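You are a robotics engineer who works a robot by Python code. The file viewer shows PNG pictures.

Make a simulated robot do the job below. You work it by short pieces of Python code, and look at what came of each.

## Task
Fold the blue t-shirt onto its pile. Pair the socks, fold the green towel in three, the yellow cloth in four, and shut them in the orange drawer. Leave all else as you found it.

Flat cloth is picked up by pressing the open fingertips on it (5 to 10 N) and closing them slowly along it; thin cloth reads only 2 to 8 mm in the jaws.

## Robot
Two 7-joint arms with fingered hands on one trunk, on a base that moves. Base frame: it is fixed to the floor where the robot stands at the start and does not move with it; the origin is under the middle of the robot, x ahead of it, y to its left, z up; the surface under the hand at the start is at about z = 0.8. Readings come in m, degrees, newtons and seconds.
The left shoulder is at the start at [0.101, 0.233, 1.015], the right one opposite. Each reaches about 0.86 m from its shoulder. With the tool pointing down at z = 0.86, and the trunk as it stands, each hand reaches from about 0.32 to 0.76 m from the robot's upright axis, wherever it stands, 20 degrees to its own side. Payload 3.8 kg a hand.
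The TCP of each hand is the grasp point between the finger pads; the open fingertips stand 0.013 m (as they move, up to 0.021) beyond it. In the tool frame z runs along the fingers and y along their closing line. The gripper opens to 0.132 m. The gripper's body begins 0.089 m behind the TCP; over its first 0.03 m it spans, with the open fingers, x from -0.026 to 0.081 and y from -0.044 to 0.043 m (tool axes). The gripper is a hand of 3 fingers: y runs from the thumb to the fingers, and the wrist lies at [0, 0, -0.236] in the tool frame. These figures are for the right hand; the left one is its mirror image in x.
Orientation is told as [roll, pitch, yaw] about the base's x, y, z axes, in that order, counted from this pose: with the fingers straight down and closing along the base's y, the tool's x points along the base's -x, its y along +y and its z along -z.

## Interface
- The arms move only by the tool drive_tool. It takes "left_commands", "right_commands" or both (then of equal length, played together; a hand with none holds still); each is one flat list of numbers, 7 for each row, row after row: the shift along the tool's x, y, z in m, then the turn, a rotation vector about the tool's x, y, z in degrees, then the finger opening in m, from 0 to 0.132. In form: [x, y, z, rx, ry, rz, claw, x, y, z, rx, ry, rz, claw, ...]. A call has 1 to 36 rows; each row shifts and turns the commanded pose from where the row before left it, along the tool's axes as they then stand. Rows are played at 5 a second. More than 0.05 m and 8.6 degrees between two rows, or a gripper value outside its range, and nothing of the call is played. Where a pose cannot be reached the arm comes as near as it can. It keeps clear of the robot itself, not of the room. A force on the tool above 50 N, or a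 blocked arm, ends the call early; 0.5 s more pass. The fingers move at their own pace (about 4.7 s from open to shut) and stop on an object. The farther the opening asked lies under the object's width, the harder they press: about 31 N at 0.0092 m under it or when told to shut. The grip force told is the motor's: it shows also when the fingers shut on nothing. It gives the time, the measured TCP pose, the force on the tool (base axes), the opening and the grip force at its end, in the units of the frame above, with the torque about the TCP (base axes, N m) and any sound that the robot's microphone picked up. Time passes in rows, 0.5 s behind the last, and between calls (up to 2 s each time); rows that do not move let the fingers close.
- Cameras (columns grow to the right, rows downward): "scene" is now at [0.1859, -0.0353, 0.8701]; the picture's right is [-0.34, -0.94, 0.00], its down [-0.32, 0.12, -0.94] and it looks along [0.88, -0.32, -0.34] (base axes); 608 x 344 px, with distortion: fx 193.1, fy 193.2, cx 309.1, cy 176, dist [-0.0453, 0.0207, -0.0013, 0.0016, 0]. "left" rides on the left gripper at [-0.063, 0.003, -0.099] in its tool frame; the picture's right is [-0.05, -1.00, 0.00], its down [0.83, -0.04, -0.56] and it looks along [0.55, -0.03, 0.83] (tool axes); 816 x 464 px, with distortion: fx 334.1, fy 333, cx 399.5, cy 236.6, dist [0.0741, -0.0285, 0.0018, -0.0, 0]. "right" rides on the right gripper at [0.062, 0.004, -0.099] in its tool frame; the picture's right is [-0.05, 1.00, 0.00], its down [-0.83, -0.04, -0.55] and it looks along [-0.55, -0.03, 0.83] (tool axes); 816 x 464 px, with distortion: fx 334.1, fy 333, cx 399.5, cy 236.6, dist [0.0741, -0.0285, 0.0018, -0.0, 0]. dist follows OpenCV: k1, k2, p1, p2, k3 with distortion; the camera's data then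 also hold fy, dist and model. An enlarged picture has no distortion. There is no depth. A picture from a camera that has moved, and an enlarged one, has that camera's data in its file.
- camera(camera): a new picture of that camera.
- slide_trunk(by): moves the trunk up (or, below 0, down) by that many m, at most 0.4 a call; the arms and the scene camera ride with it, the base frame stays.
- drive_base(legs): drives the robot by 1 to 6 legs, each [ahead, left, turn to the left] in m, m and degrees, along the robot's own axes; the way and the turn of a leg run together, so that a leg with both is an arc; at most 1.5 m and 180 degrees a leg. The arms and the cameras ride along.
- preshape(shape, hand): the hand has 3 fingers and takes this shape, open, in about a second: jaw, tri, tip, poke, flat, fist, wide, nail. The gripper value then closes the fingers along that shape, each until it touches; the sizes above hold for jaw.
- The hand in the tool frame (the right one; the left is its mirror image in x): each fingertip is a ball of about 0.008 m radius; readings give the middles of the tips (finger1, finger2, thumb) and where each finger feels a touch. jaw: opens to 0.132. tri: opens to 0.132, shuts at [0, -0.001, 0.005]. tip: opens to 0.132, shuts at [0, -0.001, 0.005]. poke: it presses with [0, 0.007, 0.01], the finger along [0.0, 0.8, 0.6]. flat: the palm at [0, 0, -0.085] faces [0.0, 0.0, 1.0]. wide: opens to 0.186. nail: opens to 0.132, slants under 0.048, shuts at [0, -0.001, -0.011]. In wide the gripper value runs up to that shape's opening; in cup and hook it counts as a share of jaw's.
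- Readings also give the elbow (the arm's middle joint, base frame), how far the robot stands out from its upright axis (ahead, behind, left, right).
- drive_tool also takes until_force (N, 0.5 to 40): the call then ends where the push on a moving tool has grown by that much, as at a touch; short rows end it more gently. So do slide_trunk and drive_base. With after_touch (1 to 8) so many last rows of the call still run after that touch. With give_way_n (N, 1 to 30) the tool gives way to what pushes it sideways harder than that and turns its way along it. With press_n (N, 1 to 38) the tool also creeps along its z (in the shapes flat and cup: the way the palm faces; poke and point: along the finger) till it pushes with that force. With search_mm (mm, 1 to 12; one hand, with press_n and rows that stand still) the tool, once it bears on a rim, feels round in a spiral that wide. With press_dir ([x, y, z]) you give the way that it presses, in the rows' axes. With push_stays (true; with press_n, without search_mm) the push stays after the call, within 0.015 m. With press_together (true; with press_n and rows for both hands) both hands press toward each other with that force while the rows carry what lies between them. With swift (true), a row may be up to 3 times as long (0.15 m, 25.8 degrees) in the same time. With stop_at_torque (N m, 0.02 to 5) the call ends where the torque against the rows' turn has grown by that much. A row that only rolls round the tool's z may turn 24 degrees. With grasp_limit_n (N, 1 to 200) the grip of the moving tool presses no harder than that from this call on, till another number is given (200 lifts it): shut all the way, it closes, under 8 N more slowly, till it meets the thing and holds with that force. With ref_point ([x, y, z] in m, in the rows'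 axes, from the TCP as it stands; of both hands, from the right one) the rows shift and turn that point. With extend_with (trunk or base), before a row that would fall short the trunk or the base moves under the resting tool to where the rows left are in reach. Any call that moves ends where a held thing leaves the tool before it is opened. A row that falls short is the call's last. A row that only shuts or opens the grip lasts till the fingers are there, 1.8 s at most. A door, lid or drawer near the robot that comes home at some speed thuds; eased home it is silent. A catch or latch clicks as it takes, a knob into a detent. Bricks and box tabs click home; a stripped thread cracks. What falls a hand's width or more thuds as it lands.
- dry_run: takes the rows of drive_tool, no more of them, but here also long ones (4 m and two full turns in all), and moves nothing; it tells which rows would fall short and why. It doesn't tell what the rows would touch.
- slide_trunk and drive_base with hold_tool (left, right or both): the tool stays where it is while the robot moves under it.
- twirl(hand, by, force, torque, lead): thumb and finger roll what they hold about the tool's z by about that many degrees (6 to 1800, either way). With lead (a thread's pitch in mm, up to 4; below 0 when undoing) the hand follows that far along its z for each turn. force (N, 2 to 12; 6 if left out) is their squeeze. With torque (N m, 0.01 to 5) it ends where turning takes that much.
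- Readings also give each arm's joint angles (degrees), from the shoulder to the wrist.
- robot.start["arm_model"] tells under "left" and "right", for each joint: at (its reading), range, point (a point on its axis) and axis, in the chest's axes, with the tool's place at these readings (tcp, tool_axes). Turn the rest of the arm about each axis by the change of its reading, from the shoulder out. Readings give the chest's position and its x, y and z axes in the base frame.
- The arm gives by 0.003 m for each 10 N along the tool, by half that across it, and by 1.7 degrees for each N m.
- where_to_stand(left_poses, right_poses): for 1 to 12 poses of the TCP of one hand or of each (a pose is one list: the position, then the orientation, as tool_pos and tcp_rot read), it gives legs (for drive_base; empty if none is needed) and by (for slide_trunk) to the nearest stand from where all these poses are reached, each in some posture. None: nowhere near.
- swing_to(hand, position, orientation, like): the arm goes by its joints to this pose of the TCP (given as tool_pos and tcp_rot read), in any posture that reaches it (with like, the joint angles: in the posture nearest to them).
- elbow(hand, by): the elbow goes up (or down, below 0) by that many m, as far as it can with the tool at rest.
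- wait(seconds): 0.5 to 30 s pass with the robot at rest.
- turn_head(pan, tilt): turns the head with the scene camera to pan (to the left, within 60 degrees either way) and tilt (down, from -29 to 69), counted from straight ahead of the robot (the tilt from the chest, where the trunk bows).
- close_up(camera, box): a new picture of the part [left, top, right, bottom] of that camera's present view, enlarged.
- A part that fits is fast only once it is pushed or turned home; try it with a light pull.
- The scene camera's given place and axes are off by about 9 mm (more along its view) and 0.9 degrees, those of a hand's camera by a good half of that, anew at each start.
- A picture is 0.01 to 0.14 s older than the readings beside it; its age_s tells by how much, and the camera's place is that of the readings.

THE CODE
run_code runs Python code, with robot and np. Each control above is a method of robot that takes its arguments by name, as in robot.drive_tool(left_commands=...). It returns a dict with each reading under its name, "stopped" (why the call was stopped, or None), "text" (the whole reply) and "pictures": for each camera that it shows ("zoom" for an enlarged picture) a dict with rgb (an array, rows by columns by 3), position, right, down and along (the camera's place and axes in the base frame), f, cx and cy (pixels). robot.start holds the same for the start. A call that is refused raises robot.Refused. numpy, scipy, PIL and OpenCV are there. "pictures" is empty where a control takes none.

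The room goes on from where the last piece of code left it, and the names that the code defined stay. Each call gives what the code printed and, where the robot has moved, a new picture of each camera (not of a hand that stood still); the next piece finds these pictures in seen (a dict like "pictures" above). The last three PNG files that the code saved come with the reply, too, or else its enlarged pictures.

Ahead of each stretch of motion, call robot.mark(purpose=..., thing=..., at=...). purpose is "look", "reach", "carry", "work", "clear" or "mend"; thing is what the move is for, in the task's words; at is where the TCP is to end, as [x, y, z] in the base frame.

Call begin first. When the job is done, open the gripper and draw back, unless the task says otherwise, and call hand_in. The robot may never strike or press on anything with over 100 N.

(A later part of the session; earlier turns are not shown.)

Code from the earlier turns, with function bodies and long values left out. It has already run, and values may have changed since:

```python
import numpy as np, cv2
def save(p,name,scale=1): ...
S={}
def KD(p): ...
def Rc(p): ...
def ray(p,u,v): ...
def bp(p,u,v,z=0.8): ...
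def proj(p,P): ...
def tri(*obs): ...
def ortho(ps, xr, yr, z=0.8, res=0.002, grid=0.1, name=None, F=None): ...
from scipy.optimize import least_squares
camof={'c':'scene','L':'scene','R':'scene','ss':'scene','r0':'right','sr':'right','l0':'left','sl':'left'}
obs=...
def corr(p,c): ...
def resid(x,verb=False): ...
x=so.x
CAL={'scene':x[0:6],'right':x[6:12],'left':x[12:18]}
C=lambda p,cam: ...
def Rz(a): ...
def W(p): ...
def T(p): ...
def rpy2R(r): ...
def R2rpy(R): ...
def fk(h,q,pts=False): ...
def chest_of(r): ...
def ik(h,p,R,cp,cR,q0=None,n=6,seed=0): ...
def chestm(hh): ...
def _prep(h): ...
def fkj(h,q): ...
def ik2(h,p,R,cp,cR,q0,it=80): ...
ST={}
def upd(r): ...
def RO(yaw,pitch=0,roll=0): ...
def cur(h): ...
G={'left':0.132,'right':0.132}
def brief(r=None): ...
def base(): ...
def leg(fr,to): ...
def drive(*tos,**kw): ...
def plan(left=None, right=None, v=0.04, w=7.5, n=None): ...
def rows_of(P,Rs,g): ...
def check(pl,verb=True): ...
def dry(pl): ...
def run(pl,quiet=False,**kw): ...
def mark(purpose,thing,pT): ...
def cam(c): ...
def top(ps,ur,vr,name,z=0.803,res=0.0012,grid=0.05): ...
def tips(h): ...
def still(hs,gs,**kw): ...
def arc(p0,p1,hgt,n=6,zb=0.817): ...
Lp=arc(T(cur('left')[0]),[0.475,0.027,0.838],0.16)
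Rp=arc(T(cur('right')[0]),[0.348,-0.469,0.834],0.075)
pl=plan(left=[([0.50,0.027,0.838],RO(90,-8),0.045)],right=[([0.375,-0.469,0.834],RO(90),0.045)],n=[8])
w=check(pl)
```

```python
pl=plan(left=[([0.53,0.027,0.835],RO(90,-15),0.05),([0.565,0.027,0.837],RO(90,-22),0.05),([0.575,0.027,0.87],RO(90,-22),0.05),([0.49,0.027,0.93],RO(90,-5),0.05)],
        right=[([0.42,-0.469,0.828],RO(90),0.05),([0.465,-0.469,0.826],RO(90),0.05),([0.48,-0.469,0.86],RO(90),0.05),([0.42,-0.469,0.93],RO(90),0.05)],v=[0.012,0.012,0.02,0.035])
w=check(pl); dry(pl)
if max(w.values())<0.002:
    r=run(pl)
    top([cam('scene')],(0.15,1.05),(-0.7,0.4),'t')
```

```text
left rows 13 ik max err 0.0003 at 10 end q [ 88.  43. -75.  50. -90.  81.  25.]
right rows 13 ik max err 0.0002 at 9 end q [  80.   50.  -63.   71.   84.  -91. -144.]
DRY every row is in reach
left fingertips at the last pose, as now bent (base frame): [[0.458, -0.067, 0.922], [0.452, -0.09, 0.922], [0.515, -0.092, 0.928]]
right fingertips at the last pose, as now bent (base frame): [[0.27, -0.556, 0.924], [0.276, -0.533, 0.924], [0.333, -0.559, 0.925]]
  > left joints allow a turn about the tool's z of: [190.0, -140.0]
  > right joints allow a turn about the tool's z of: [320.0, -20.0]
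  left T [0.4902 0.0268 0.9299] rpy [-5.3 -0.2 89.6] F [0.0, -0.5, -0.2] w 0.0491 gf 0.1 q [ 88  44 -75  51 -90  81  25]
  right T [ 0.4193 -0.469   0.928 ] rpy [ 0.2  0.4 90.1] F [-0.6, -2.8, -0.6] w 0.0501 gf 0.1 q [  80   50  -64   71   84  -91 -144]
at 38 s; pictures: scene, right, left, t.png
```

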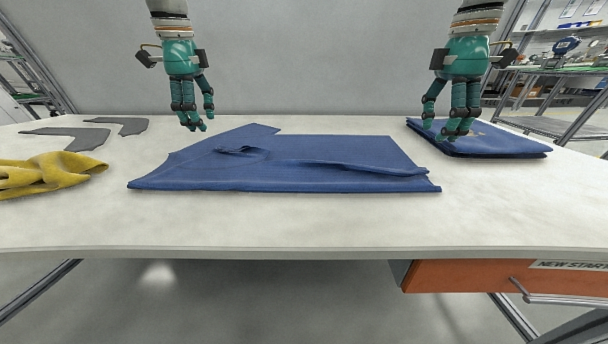

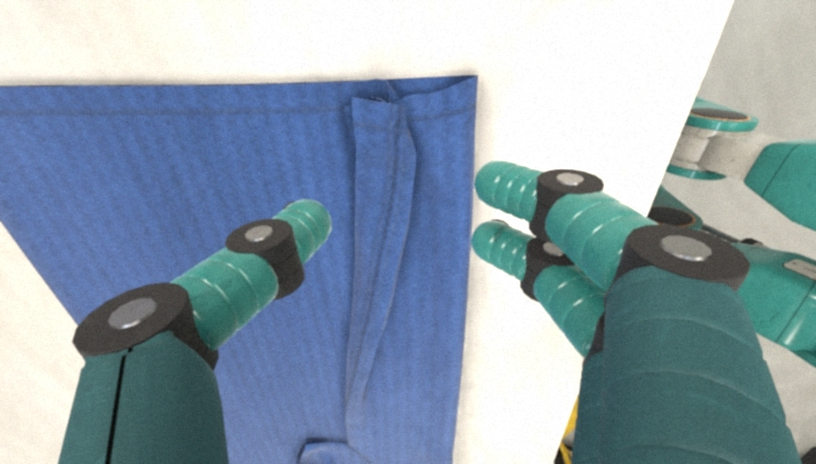

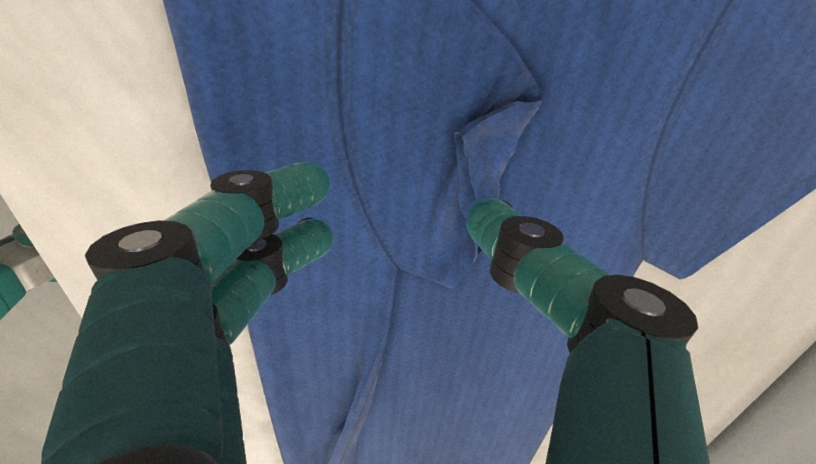

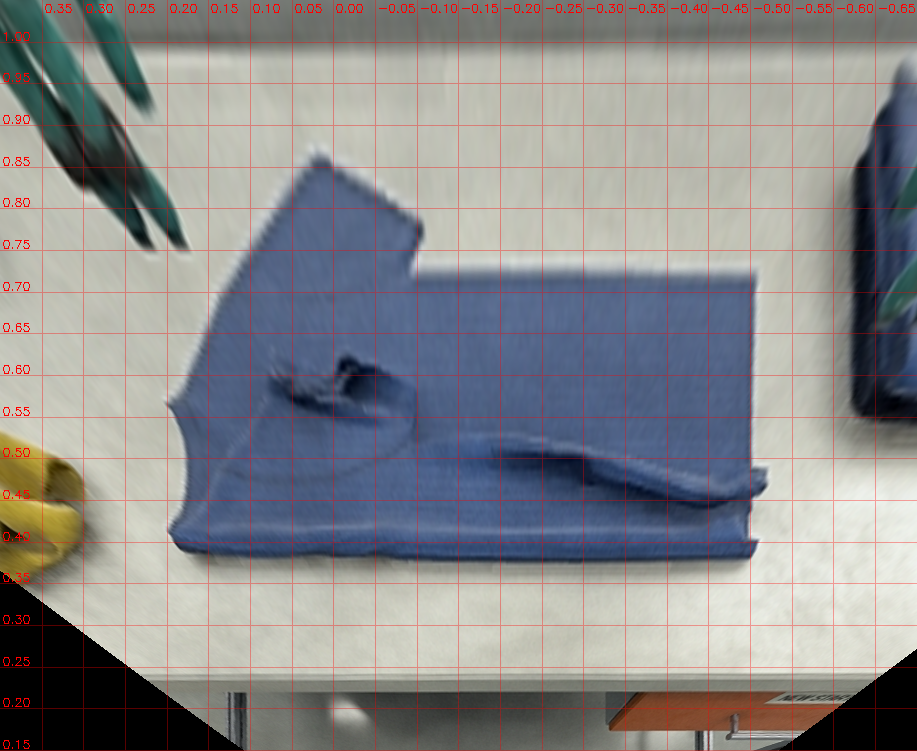

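```python
S['r2']=seen['right'];S['l2']=seen['left']
def pose(pT,R): return [*map(float,W(pT)),*map(float,R2rpy(R))]
for u in (0.70,0.76,0.80,0.83,0.86,0.9):
  for pit in (0,-10,-20):
    r=robot.where_to_stand(left_poses=[pose([u,0.02,0.817],RO(0,pit))]); print(u,pit,r['text'].replace('\n',' | '))
top([C(S['l2'],'left')],(0.3,0.95),(-0.55,0.3),'tl',res=0.001,z=0.806)
top([C(S['r2'],'right')],(0.3,0.95),(-0.55,0.3),'tr',res=0.001,z=0.806)
```

```text
0.7 0 legs: [[0.3, 0.0, 0.0]] | by: -0.1
0.7 -10 legs: [[0.225, 0.0, 0.0]] | by: -0.1
0.7 -20 legs: [[0.225, 0.0, 0.0]] | by: -0.1
0.76 0 legs: [[0.3, 0.0, 0.0], [0.0, 0.0, -15.0]] | by: -0.1
0.76 -10 legs: [[0.3, 0.0, 0.0]] | by: -0.1
0.76 -20 legs: [[0.225, 0.0, 0.0]] | by: -0.2
0.8 0 legs: [[0.3, 0.0, 0.0], [0.0, 0.0, -15.0]] | by: -0.1
0.8 -10 legs: [[0.3, 0.0, 0.0], [0.0, 0.0, -15.0]] | by: -0.1
0.8 -20 legs: [[0.3, 0.0, 0.0]] | by: -0.1
0.83 0 legs: [[0.3, 0.0, 0.0], [0.0, 0.0, -15.0]] | by: -0.1
0.83 -10 legs: [[0.3, 0.0, 0.0], [0.0, 0.0, -15.0]] | by: -0.1
0.83 -20 legs: [[0.3, 0.0, 0.0], [0.0, 0.0, -15.0]] | by: -0.1
0.86 0 legs: [[0.3, 0.0, 0.0], [0.0, 0.0, -15.0]] | by: -0.1
0.86 -10 legs: [[0.3, 0.0, 0.0], [0.0, 0.0, -15.0]] | by: -0.1
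0.86 -20 legs: [[0.3, 0.0, 0.0], [0.0, 0.0, -15.0]] | by: -0.1
0.9 0 legs: [[0.225, 0.15, 0.0], [0.0, 0.0, -60.0]] | by: -0.1
0.9 -10 legs: [[0.3, 0.0, 0.0], [0.0, 0.0, -15.0]] | by: -0.1
0.9 -20 legs: [[0.3, 0.0, 0.0], [0.0, 0.0, -15.0]] | by: -0.1
at 38 s; pictures: scene, tl.png, tr.png
```

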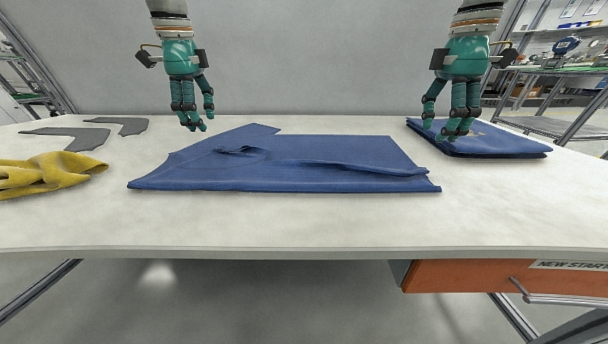

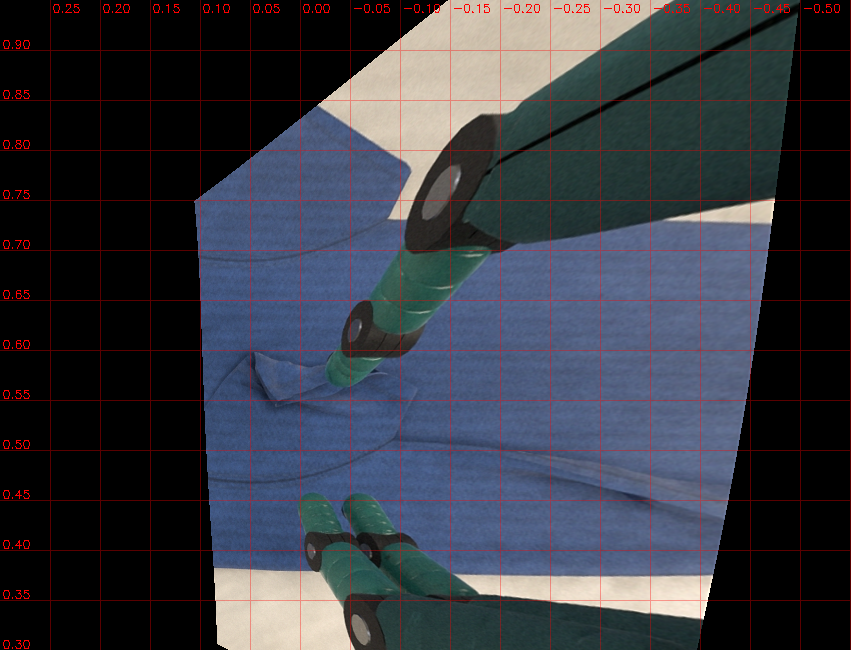

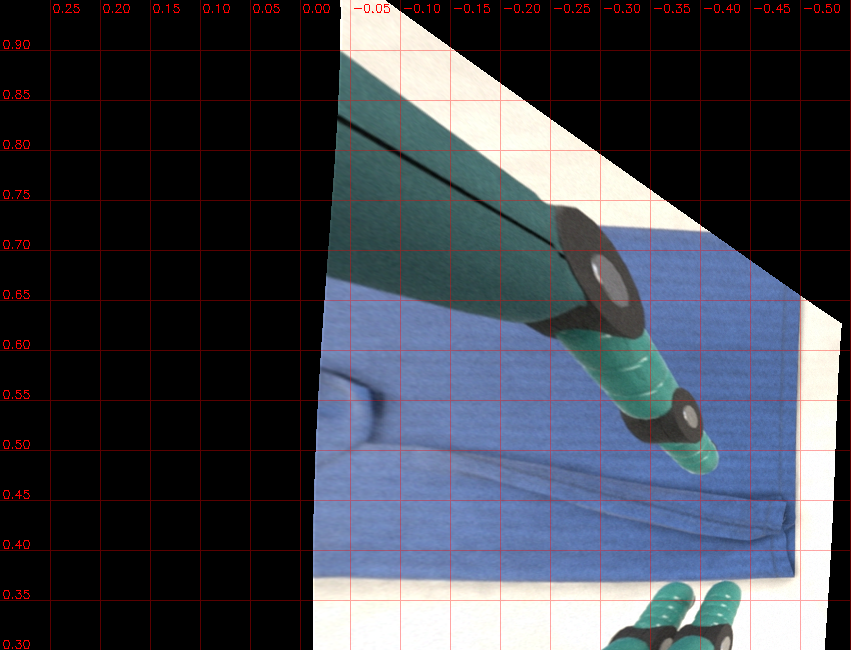

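```python
mark('reach','blue t-shirt',[0.83,0.02,0.82])
r=upd(robot.slide_trunk(by=-0.1,hold_tool='both')); brief(r); print(ST['chest position'],ST['chest axes'],ST['stands out'])
r=drive([0.12,-0.22,0])
top([cam('scene')],(0.3,1.05),(-0.7,0.4),'t')
top([cam('left'),cam('right')],(0.3,1.0),(-0.6,0.3),'tl',res=0.001,z=0.806)
```

```text
left T [0.4909 0.0265 0.9314] rpy [-5.2 -0.1 89.6] F [-0.3, -0.1, 0.2] w 0.0491 gf 0.0 q [110  62 -68  73 -89  94  36]
  right T [ 0.4203 -0.4685  0.9306] rpy [ 0.3  0.1 90.3] F [-0.5, -3.1, -0.8] w 0.0501 gf 0.0 q [ 100   64  -52   88   90 -105 -135]
[-0.153, -0.1916, 1.0801] [[0.8734, -0.2068, -0.4409], [0.2304, 0.9731, 0.0], [0.4291, -0.1016, 0.8975]] [0.7, 0.28, 0.47, 0.5]
base [ 0.1177 -0.2193  0.4   ]
  left T [0.754  0.0393 0.9304] rpy [-5.2 -0.1 90.3] F [-0.3, 0.0, 0.2] w 0.0491 gf 0.1 q [110  62 -68  73 -89  94  36]
  right T [ 0.69   -0.4568  0.9297] rpy [ 0.3  0.1 91. ] F [-0.4, -2.6, -0.3] w 0.0501 gf 0.1 q [ 100   64  -53   88   90 -105 -135]
at 43 s; pictures: scene, right, left, t.png, tl.png
```

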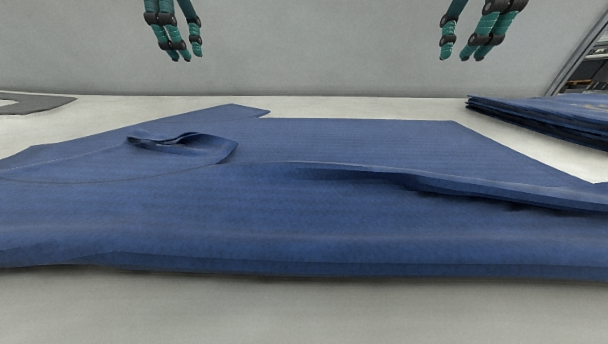

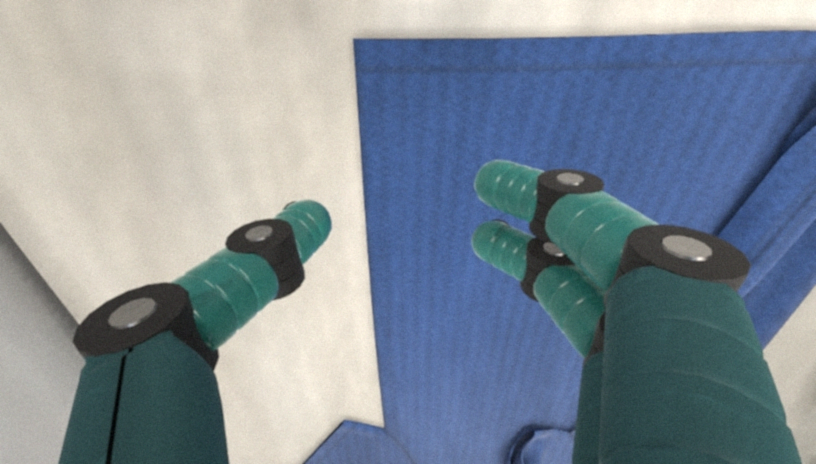

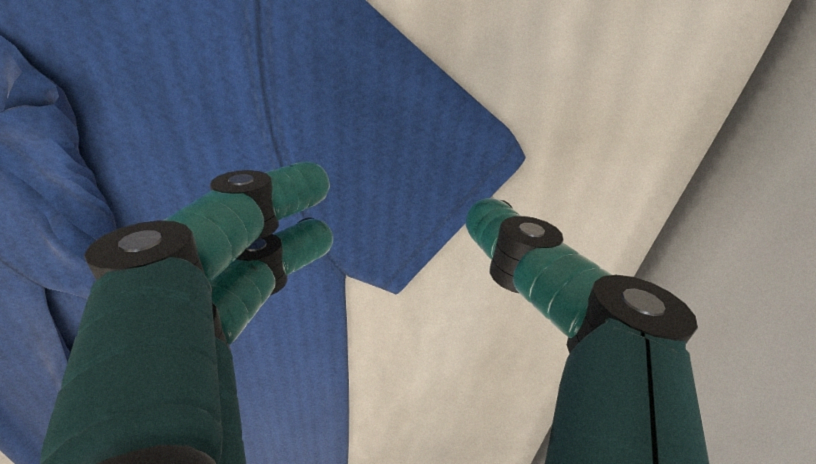

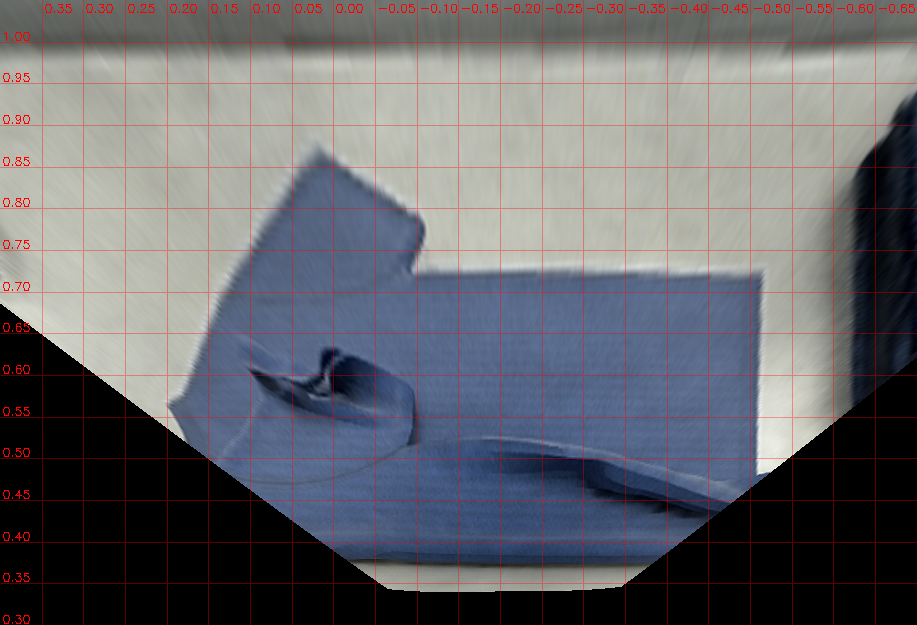

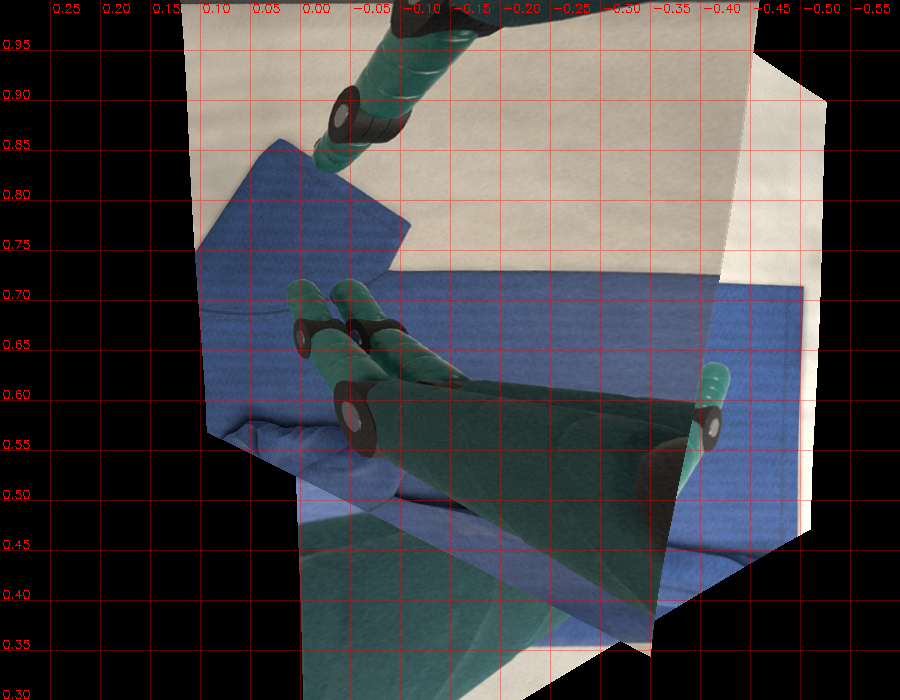

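```python
for h in ('left','right'):
    raw=robot.camera(camera=h)['pictures'][h]
    print(h,proj(raw,W(tips(h))).round(0).tolist(),proj(C(raw,h),W(tips(h))).round(0).tolist())
pl=plan(left=[([0.818,0.017,0.86],RO(175,-5),0.03),([0.821,0.017,0.827],RO(180,-5),0.03)],
        right=[([0.697,-0.472,0.86],RO(5),0.03),([0.697,-0.472,0.827],RO(0),0.03)],v=[0.035,0.015])
w=check(pl); d=dry(pl)
```

```text
left [[306.0, 183.0], [312.0, 244.0], [493.0, 224.0]] [[294.0, 183.0], [302.0, 243.0], [480.0, 223.0]]
right [[495.0, 185.0], [489.0, 244.0], [301.0, 227.0]] [[495.0, 177.0], [489.0, 239.0], [297.0, 220.0]]
left rows 15 ik max err 0.0003 at 1 end q [106.  44. -71.  45. -94.  84. 114.]
right rows 15 ik max err 0.0003 at 12 end q [ 89.  64. -54.  87.  83. -94. -47.]
DRY every row is in reach
left fingertips at the last pose, as now bent (base frame): [[0.785, -0.199, 0.821], [0.808, -0.204, 0.823], [0.812, -0.137, 0.822]]
right fingertips at the last pose, as now bent (base frame): [[0.568, -0.583, 0.822], [0.591, -0.589, 0.822], [0.564, -0.651, 0.823]]
at 43 s; pictures: scene
```

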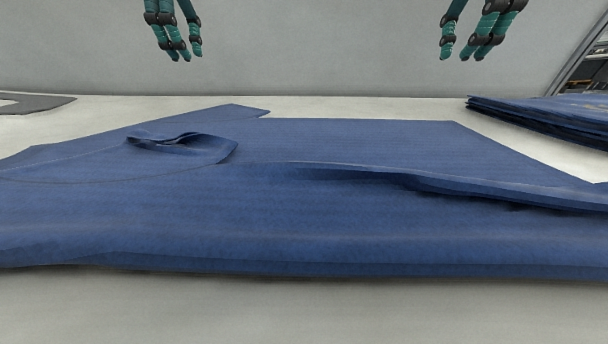

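```python
camof.update({'c1':'scene','r1':'right','l1':'left'})
obs['I'].update({'r1':(309,215),'l1':(776,68),'c1':(440.5,193.5)}); obs['K'].update({'l1':(340,154),'c1':(143,246)})
obs['J'].update({'l1':(441,97),'c1':(247,209)}); obs['H'].update({'r1':(355,409),'c1':(375,123.5)}); obs['A'].update({'l1':(430,54),'c1':(244,193.5)})
TIPOBS=[('left',robot.camera(camera='left')['pictures']['left'],W(tips('left')),np.array([(307,184),(311,241),(488,222)])),
        ('right',robot.camera(camera='right')['pictures']['right'],W(tips('right')),np.array([(497,183),(492,243),(308,222)]))]
def resid2(x):
    r=list(resid(x)); cal={'right':x[6:12],'left':x[12:18]}
    for h,p,P,uv in TIPOBS: r+=list(((proj(corr(p,cal[h]),P)-uv)/2.5).ravel())
    return np.array(r)
so=least_squares(resid2,x,loss='soft_l1',x_scale=0.01); x2=so.x; print(x2[:19],so.cost)
CAL.update({'scene':x2[0:6],'right':x2[6:12],'left':x2[12:18]})
lp,rp=cam('left'),cam('right')
print('sleeve tip',T(bp(lp,526,157,0.806)),'hem',T(bp(rp,354,39,0.806)))
```

```text
[-0.0094  0.0096 -0.0061 -0.003   0.0064 -0.0064  0.0012  0.0006  0.001  -0.0051 -0.0149 -0.0026  0.0001  0.001  -0.0029  0.0028  0.0086  0.0029  0.8056] 21.64994365201571
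sleeve tip [0.861  0.0211 0.806 ] hem [ 0.7145 -0.5042  0.806 ]
at 43 s; pictures: none, as the robot has not moved
```

```python
def pinch(hs,g0,n=7,side=None,press_rows=5):
    # press the open tips on the cloth, then shut slowly; side[h]=+1 keeps the two fingers still, -1 the thumb
    r=still(hs,[g0]*press_rows,press_n=n)
    print('pressed',[(h,T(cur(h)[0]).round(4),ST[h+'_force']) for h in hs],r.get('stopped'))
    k=int(np.ceil(g0/0.005)); gs=list(np.linspace(g0,0,k+1)[1:]); kw={}
    for h in hs:
        s=(side or {}).get(h,0)
        kw[h+'_commands']=sum([[0,s*g0/k/2,0,0,0,0,float(g)] for g in gs]+[[0,0,0,0,0,0,0.]]*3,[]); G[h]=0.
    r=upd(robot.drive_tool(**kw,press_n=n)); brief(r); return r
mark('reach','blue t-shirt',[0.821,0.017,0.817])
r=run(pl)
r=pinch(['left','right'],0.03); print(ST['time'])
```

```text
> left joints allow a turn about the tool's z of: [280.0, -60.0]
  > right joints allow a turn about the tool's z of: [220.0, -120.0]
  left T [0.8216 0.0173 0.8272] rpy [   0.     4.8 -179.9] F [-0.5, -0.4, 0.1] w 0.0309 gf 0.0 q [106  44 -70  45 -95  84 114]
  right T [ 0.6975 -0.4724  0.8268] rpy [0.  0.1 0. ] F [0.1, -0.4, 0.3] w 0.0316 gf 0.1 q [ 92  65 -59  87  86 -92 -47]
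pressed [('left', array([0.8219, 0.0165, 0.8215]), [-0.3, -0.6, 7.4]), ('right', array([ 0.697 , -0.4717,  0.8183]), [-0.1, 0.0, 7.8])] None
  > left joints allow a turn about the tool's z of: [280.0, -60.0]
  > right joints allow a turn about the tool's z of: [220.0, -120.0]
  left T [0.8218 0.0158 0.8178] rpy [  0.1   4.9 180. ] F [-2.0, -1.5, 7.4] w 0.0 gf 31.0 q [106  43 -70  44 -95  84 113]
  right T [ 0.6971 -0.4718  0.8153] rpy [ 0.2 -0.1  0.1] F [0.7, 1.0, 7.2] w 0.0081 gf 30.9 q [ 91  64 -59  87  85 -91 -47]
51.9
at 52 s; pictures: scene, right, left
```

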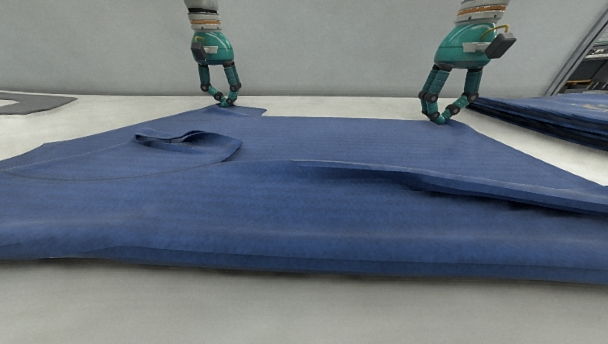

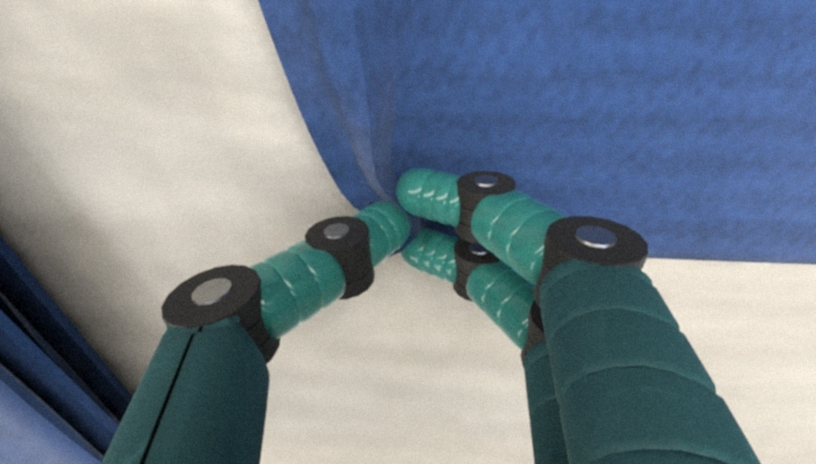

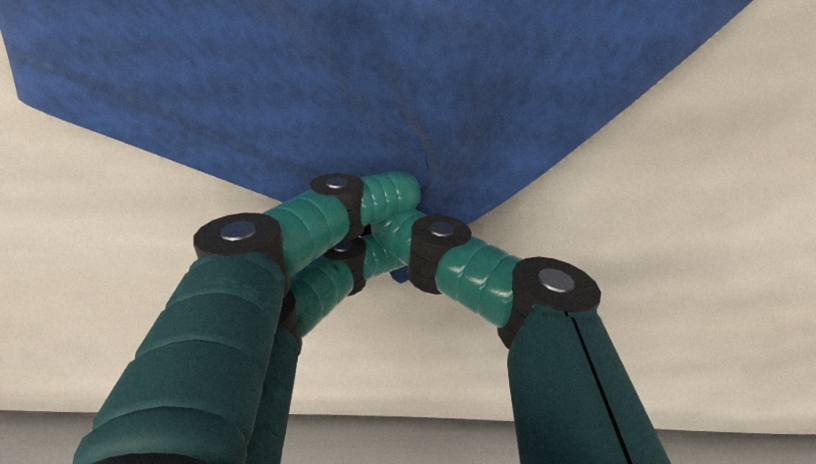

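```python
print(ST['left_fingertips'],ST['right_fingertips'])
pl=plan(left=[([0.812,0.016,0.868],RO(180,-5),0)],right=[([0.692,-0.472,0.838],RO(0),0)],v=0.012)
mark('work','blue t-shirt',[0.44,0.016,0.84])
r=run(pl)
```

```text
[[-0.0122, 0.0009, 0.0012], [0.0122, -0.0005, 0.003], [-0.0003, 0.0013, -0.001]] [[0.0115, 0.007, 0.0025], [-0.0126, 0.0068, 0.0034], [0.0005, -0.0055, 0.001]]
STOPPED: stopped in row 4 (left hand): the held thing left the tool; the commanded pose is now the measured one
  > left joints allow a turn about the tool's z of: [280.0, -50.0]
  > right joints allow a turn about the tool's z of: [220.0, -120.0]
  > stopped in row 4 (left hand): the held thing left the tool; the commanded pose is now the measured one
  left T [0.8157 0.0166 0.8468] rpy [  0.    4.9 180. ] F [-0.3, -0.6, 0.1] w 0.0 gf 31.2 q [107  46 -70  49 -94  86 116]
  right T [ 0.6938 -0.4727  0.8267] rpy [0. 0. 0.] F [-0.2, 0.4, 0.1] w 0.0068 gf 30.8 q [ 92  65 -59  88  85 -92 -46]
at 53 s; pictures: scene, right, left
```

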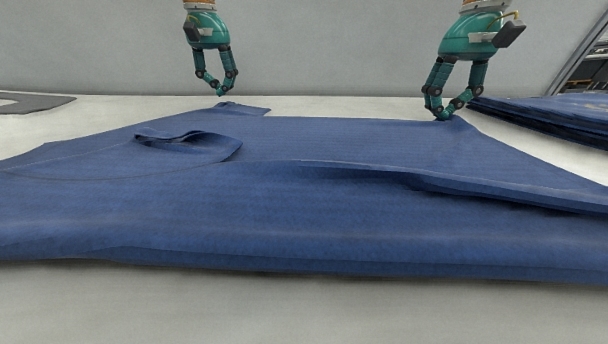

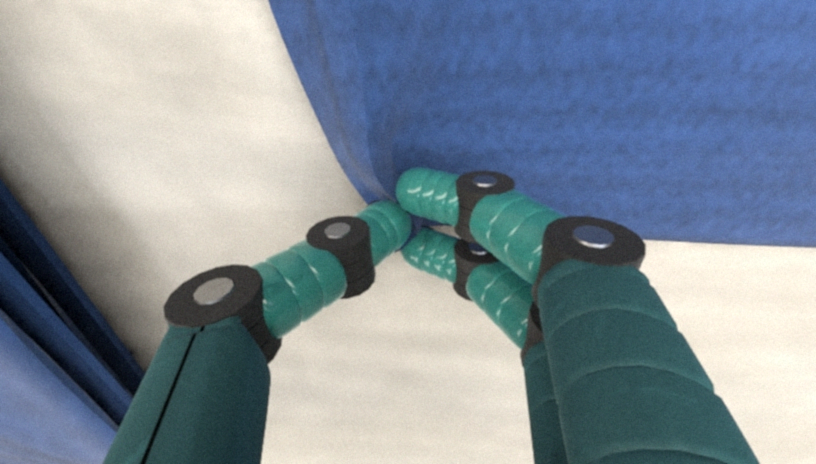

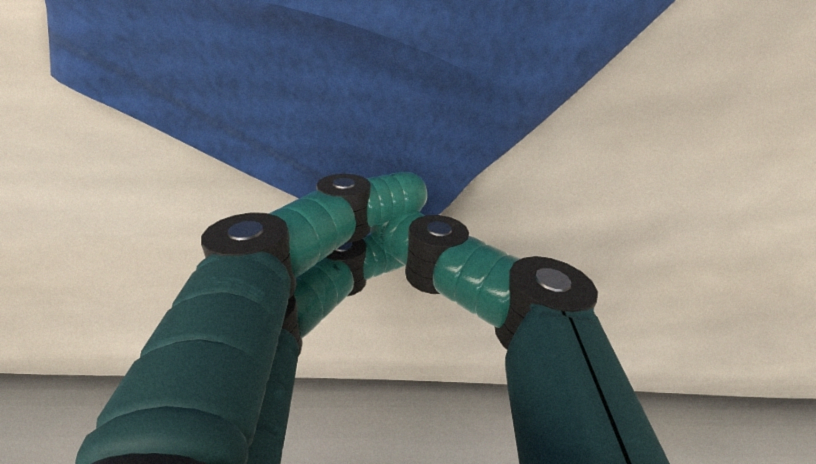

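```python
pl=plan(left=[([0.805,0.012,0.845],RO(180,-1),0.045),([0.803,0.012,0.826],RO(180,0),0.045)],v=0.012,n=[8,2])
w=check(pl); d=dry(pl)
if 'every row' in d['text']:
    mark('mend','blue t-shirt',[0.803,0.012,0.817])
    r=run(pl)
    r=pinch(['left'],0.045); print(ST['left_fingertips'])
```

```text
left rows 10 ik max err 0.0002 at 10 end q [106.  43. -70.  44. -93.  89. 114.]
DRY every row is in reach
left fingertips at the last pose, as now bent (base frame): [[0.773, -0.167, 0.825], [0.796, -0.174, 0.824], [0.784, -0.172, 0.827]]
  > left joints allow a turn about the tool's z of: [280.0, -60.0]
  left T [0.803  0.0121 0.8253] rpy [  0.1   0.1 180. ] F [-0.3, -0.6, 0.4] w 0.0432 gf 0.1 q [106  43 -70  44 -93  89 114]
  right T [ 0.6939 -0.4726  0.8267] rpy [0.  0.  0.1] F [-0.2, 0.2, -0.4] w 0.0068 gf 30.9 q [ 92  65 -59  88  86 -92 -46]
pressed [('left', array([0.803 , 0.0118, 0.8214]), [-0.7, 0.0, 6.7])] None
  > left joints allow a turn about the tool's z of: [280.0, -60.0]
  left T [0.8033 0.0112 0.8192] rpy [  0.2   0.2 180. ] F [-1.0, -0.9, 6.8] w 0.009 gf 30.6 q [106  43 -70  44 -93  88 114]
  right T [ 0.6934 -0.4727  0.827 ] rpy [0.1 0.  0.1] F [0.0, 0.5, -0.2] w 0.0068 gf 30.9 q [ 92  65 -59  88  86 -92 -46]
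[[-0.0123, 0.0091, 0.0026], [0.0125, 0.0094, 0.0032], [-0.0001, -0.0085, 0.0026]]
at 61 s; pictures: scene, left
```

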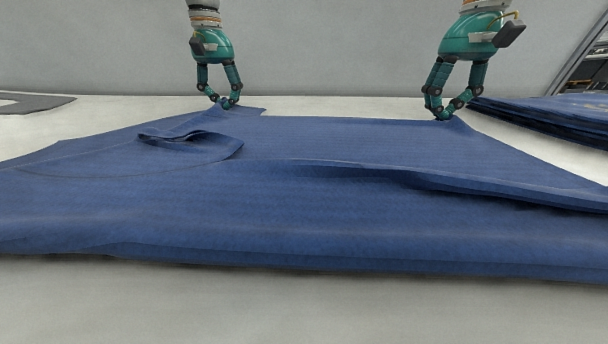

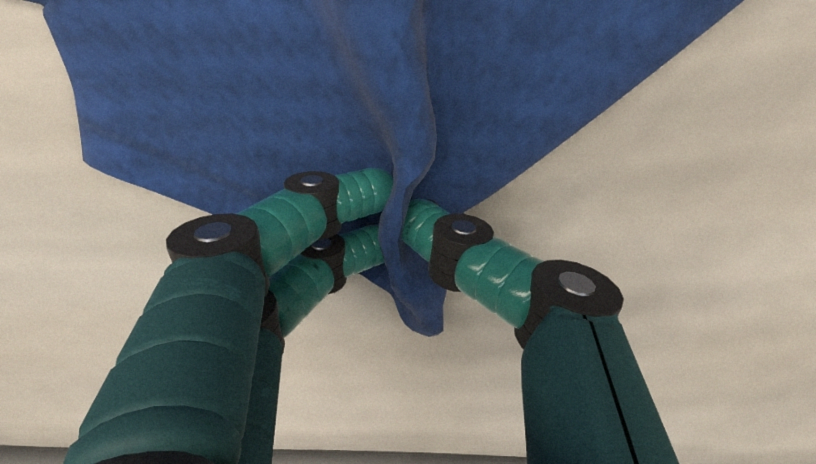

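```python
sc=cam('scene')
for u,v in [(5,253),(150,258),(300,267),(450,274),(600,281)]: print(T(bp(sc,u,v,0.806)).round(3))
c1=C(S['c1'],'scene'); r1=C(S['r1'],'right'); zp=C(S['zp2'],'scene')
print('pile near-left top',[T(a) if i==0 else a for i,a in enumerate(tri((zp,752/2,478/2),(c1,454,152),(r1,254,310)))])
print('pile near-right top',[T(a) if i==0 else a for i,a in enumerate(tri((zp,1187/2,343/2),(c1,552,150.5)))])
print('pile far-left top',[T(a) if i==0 else a for i,a in enumerate(tri((zp,68/2,243/2),(c1,406,119),(r1,291,420)))])
top([sc],(0.3,1.05),(-0.7,0.4),'t')
```

```text
[ 0.387 -0.008  0.806]
[ 0.382 -0.102  0.806]
[ 0.378 -0.201  0.806]
[ 0.374 -0.293  0.806]
[ 0.373 -0.377  0.806]
pile near-left top [array([ 0.521 , -0.6086,  0.8339]), [0.0022549861790367013, 0.00220324927358649, 0.0011834215086552022]]
pile near-right top [array([ 0.5286, -0.8855,  0.8332]), [0.0004048732076988055, 0.00040487320769934924]]
pile far-left top [array([ 0.8567, -0.6288,  0.8288]), [0.003129066581146137, 0.002843758700456765, 0.001492323217559469]]
at 61 s; pictures: t.png
```

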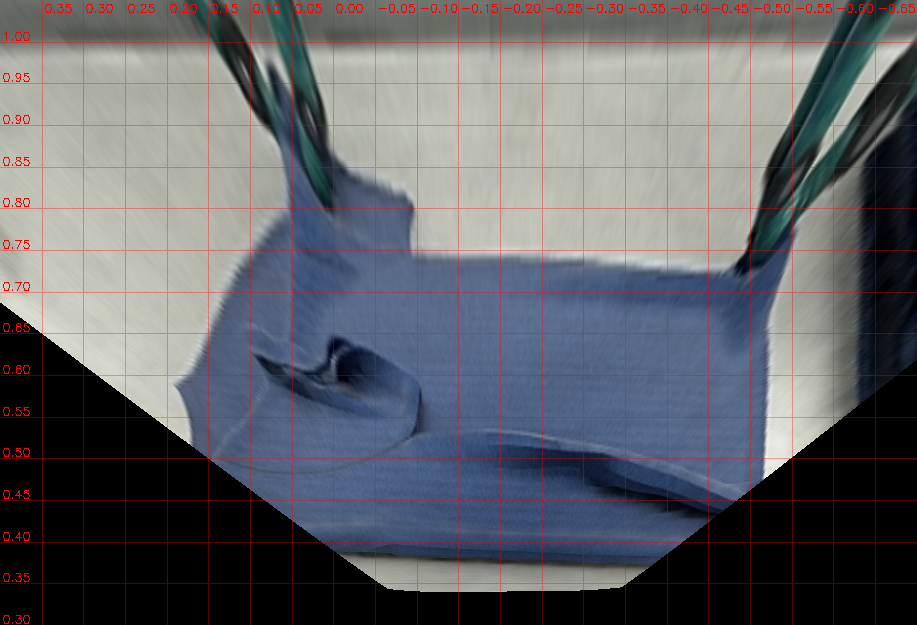

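```python
Lp=arc(T(cur('left')[0]),[0.507,0.02,0.848],0.135); Rp=arc(T(cur('right')[0]),[0.577,-0.473,0.836],0.068)
pl=plan(left=[(p,RO(180),0) for p in Lp],right=[(p,RO(0),0) for p in Rp],v=0.022)
w=check(pl); d=dry(pl)
if 'every row' in d['text']:
    mark('work','blue t-shirt',Lp[-1])
    r=run(pl)
    top([cam('right'),cam('left')],(0.3,0.9),(-0.6,0.3),'tl',res=0.001,z=0.81)
```

```text
left rows 22 ik max err 0.0000 at 0 end q [ 94.  85. -65. 133. -87.  85. 161.]
right rows 22 ik max err 0.0002 at 22 end q [ 85.  80. -55. 118.  89. -89. -31.]
DRY every row is in reach
left fingertips at the last pose, as now bent (base frame): [[0.485, -0.101, 0.842], [0.508, -0.106, 0.842], [0.5, -0.087, 0.843]]
right fingertips at the last pose, as now bent (base frame): [[0.446, -0.582, 0.833], [0.469, -0.587, 0.833], [0.454, -0.596, 0.835]]
  > left joints allow a turn about the tool's z of: [330.0, -10.0]
  > right joints allow a turn about the tool's z of: [200.0, -140.0]
  left T [0.5063 0.0206 0.845 ] rpy [  -0.4    0.  -179.9] F [-0.4, -1.2, 0.1] w 0.0086 gf 30.8 q [ 93  84 -64 133 -88  85 161]
  right T [ 0.5778 -0.4722  0.836 ] rpy [-0.2  0.1  0.1] F [0.2, 1.2, -0.1] w 0.0068 gf 31.4 q [ 85  79 -55 118  89 -90 -31]
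at 66 s; pictures: scene, right, left, tl.png
```

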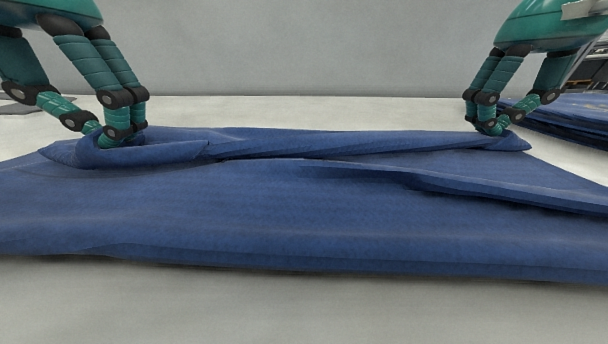

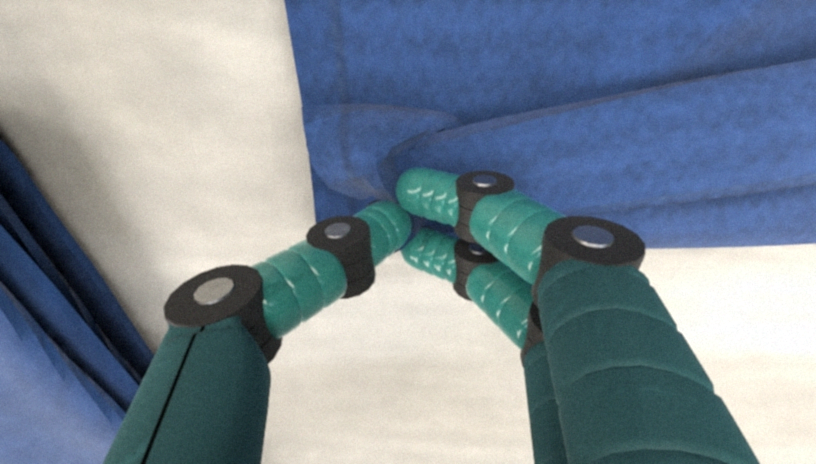

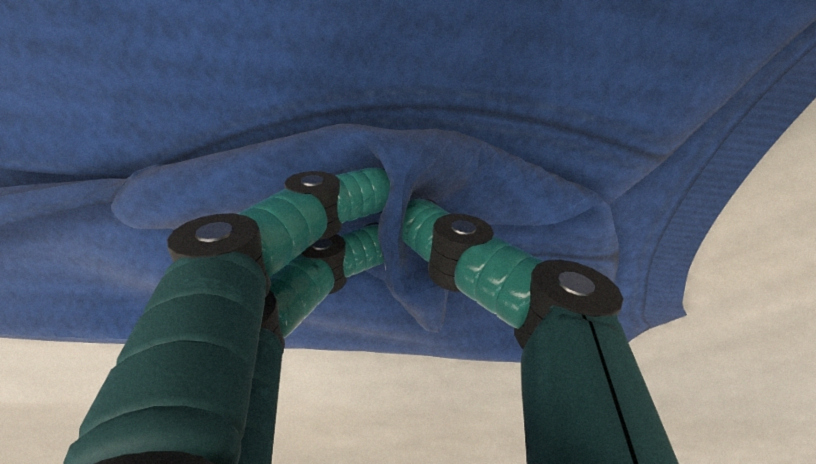

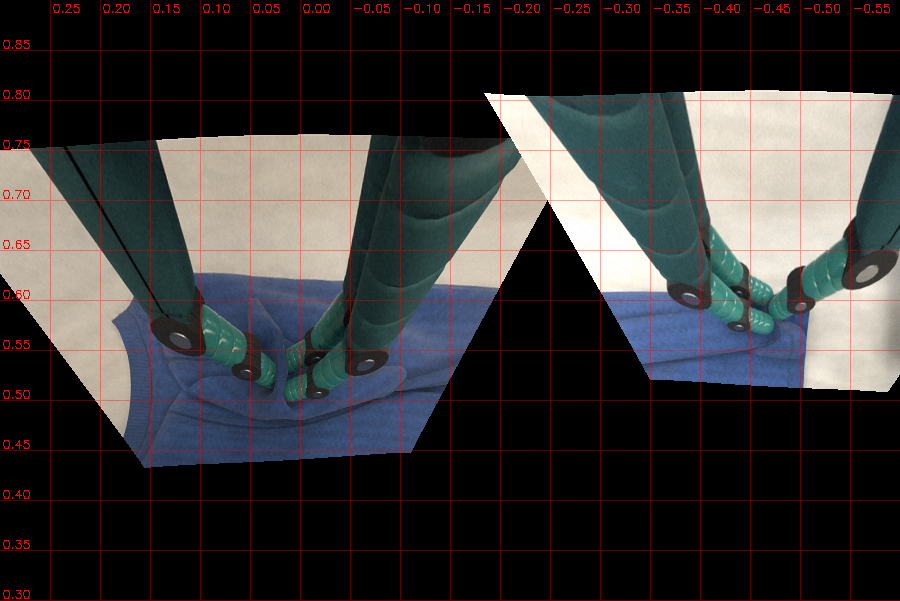

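```python
pl=plan(left=[([0.58,0.018,0.925],RO(180,-8),0),([0.645,0.016,0.965],RO(180,-15),0),([0.58,0.018,0.915],RO(180,-25),0),([0.538,0.02,0.85],RO(180,-25),0)],
        right=[([0.605,-0.473,0.865],RO(0,-10),0),([0.63,-0.473,0.882],RO(0,-22),0),([0.612,-0.473,0.862],RO(0,-32),0),([0.598,-0.473,0.838],RO(0,-35),0)],v=0.022)
w=check(pl); d=dry(pl)
if 'every row' in d['text']:
    mark('mend','blue t-shirt',[0.538,0.02,0.85])
    r=run(pl)
    top([cam('right'),cam('left')],(0.3,0.9),(-0.6,0.3),'tl',res=0.001,z=0.81)
```

```text
left rows 17 ik max err 0.0118 at 17 end q [  84.   86.  -58.  144. -115.   81.  172.]
right rows 17 ik max err 0.0002 at 5 end q [ 73.  89. -55. 141.  47. -73.  -9.]
DRY left hand would fall short: row 17 (row 17: joint 4, 6 at its end (1 is at the shoulder); short by 0.01 m and 0.0 degrees; another posture of the arm reaches the last pose; with extend_with the robot looks for a place from which the rows are in reach)
left fingertips at the last pose, as now bent (base frame): [[0.518, -0.109, 0.842], [0.539, -0.113, 0.852], [0.532, -0.095, 0.848]]
right fingertips at the last pose, as now bent (base frame): [[0.469, -0.588, 0.828], [0.488, -0.592, 0.842], [0.475, -0.601, 0.837]]
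at 66 s; pictures: scene
```

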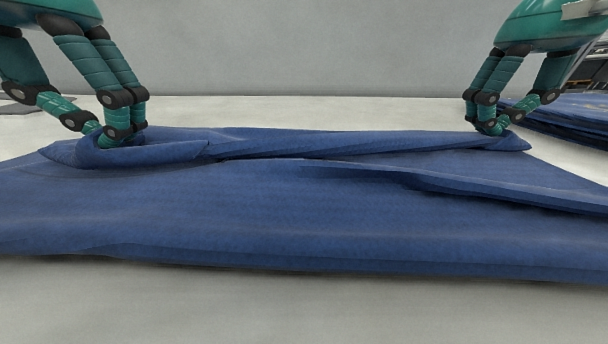

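```python
pl=plan(left=[([0.58,0.018,0.925],RO(180,-5),0),([0.645,0.016,0.965],RO(180,-10),0),([0.58,0.018,0.915],RO(180,-15),0),([0.542,0.02,0.85],RO(180,-15),0)],
        right=[([0.605,-0.473,0.865],RO(0,-10),0),([0.63,-0.473,0.882],RO(0,-22),0),([0.612,-0.473,0.862],RO(0,-30),0),([0.598,-0.473,0.838],RO(0,-32),0)],v=0.022)
w=check(pl); d=dry(pl)
if 'every row' in d['text']:
    mark('mend','blue t-shirt',[0.542,0.02,0.85])
    r=run(pl)
    top([cam('right'),cam('left')],(0.3,0.9),(-0.6,0.3),'tl',res=0.001,z=0.81)
```

```text
left rows 17 ik max err 0.0001 at 9 end q [  91.   86.  -64.  139. -103.   80.  166.]
right rows 17 ik max err 0.0002 at 5 end q [ 74.  89. -55. 140.  52. -73. -11.]
DRY every row is in reach
left fingertips at the last pose, as now bent (base frame): [[0.52, -0.11, 0.844], [0.543, -0.114, 0.85], [0.535, -0.096, 0.848]]
right fingertips at the last pose, as now bent (base frame): [[0.468, -0.588, 0.829], [0.488, -0.592, 0.841], [0.475, -0.602, 0.837]]
  > left joints allow a turn about the tool's z of: [340.0, 0.0]
  > right joints allow a turn about the tool's z of: [220.0, -170.0]
  left T [0.5424 0.0199 0.85  ] rpy [ -0.1  14.8 180. ] F [-0.1, -1.1, 0.1] w 0.0086 gf 31.5 q [  92   86  -64  138 -103   80  166]
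  right T [ 0.598  -0.4728  0.838 ] rpy [  0.4 -32.2  -0.2] F [0.7, 1.1, 0.0] w 0.0066 gf 30.8 q [ 73  89 -54 140  52 -73 -11]
at 71 s; pictures: scene, right, left, tl.png
```

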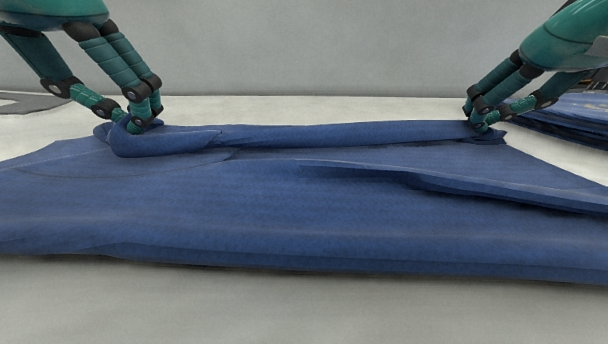

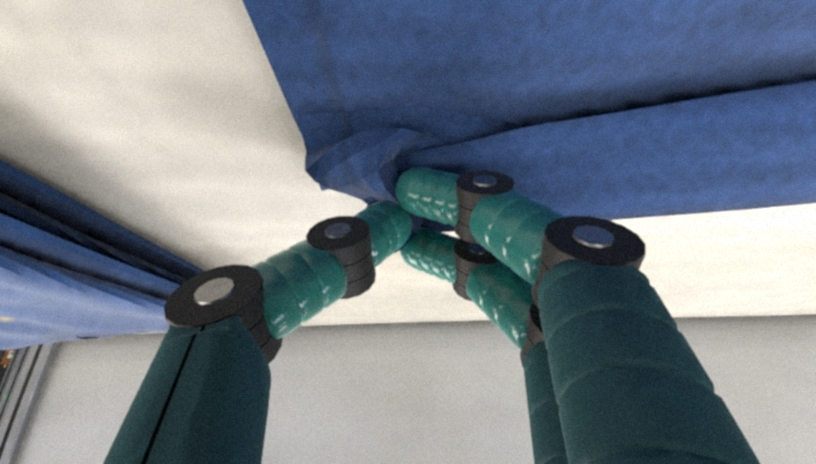

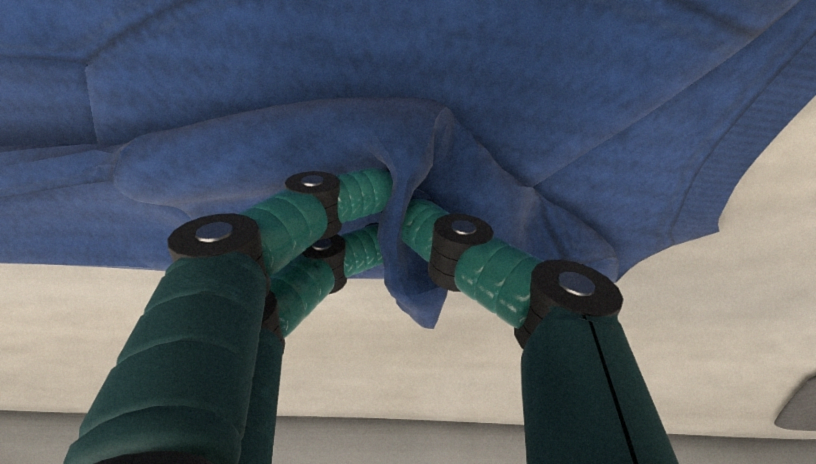

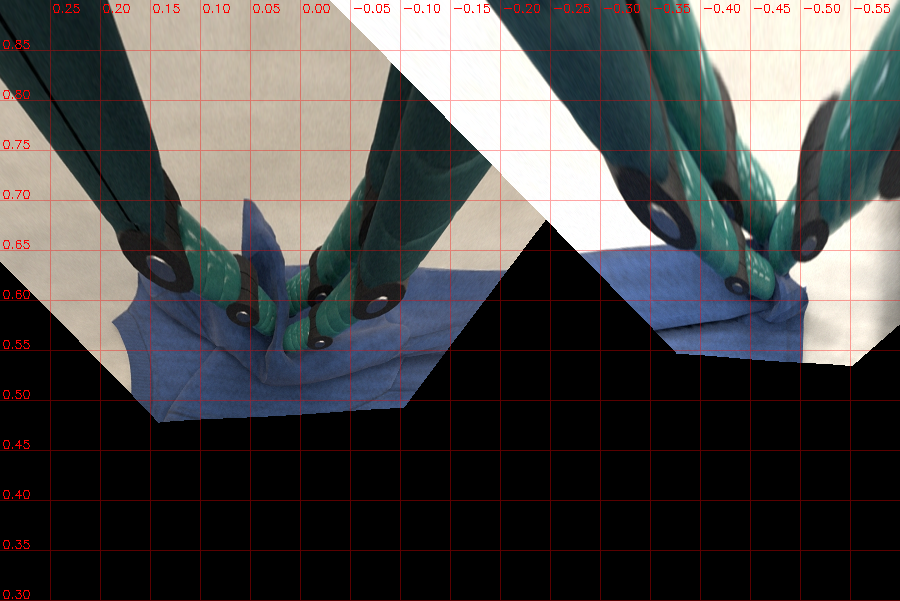

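```python
pl=plan(left=[([0.53,0.02,0.853],RO(180,-10),0.035),([0.52,0.02,0.89],RO(180,-5),0.045),([0.50,0.0,0.99],RO(180,0),0.045)],
        right=[([0.58,-0.473,0.84],RO(0,-28),0.035),([0.56,-0.473,0.88],RO(0,-15),0.045),([0.52,-0.46,0.99],RO(0,0),0.045)],v=[0.012,0.02,0.035],n=[7,2,3])
w=check(pl); d=dry(pl)
if 'every row' in d['text']:
    mark('clear','blue t-shirt',[0.5,0.0,0.99])
    r=run(pl)
    top([cam('right'),cam('left')],(0.3,0.9),(-0.6,0.3),'tl',res=0.001,z=0.81)
```

```text
left rows 14 ik max err 0.0001 at 1 end q [111.  83. -55. 128. -66. 100. 164.]
right rows 14 ik max err 0.0001 at 1 end q [ 100.   85.  -44.  124.  111. -105.  -22.]
DRY every row is in reach
left fingertips at the last pose, as now bent (base frame): [[0.474, -0.119, 0.987], [0.497, -0.123, 0.987], [0.489, -0.105, 0.988]]
right fingertips at the last pose, as now bent (base frame): [[0.393, -0.556, 0.987], [0.416, -0.562, 0.987], [0.402, -0.571, 0.989]]
  > left joints allow a turn about the tool's z of: [340.0, -10.0]
  > right joints allow a turn about the tool's z of: [190.0, -150.0]
  left T [0.5001 0.0006 0.9904] rpy [   0.4    0.2 -179.9] F [-0.2, -0.4, -0.1] w 0.0426 gf 0.1 q [111  84 -55 128 -67 100 164]
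  right T [ 0.52   -0.4598  0.9902] rpy [-0.2  0.1 -0.1] F [-0.1, -0.1, -0.2] w 0.0439 gf 0.0 q [ 101   85  -45  124  111 -105  -22]
at 77 s; pictures: scene, right, left, tl.png
```

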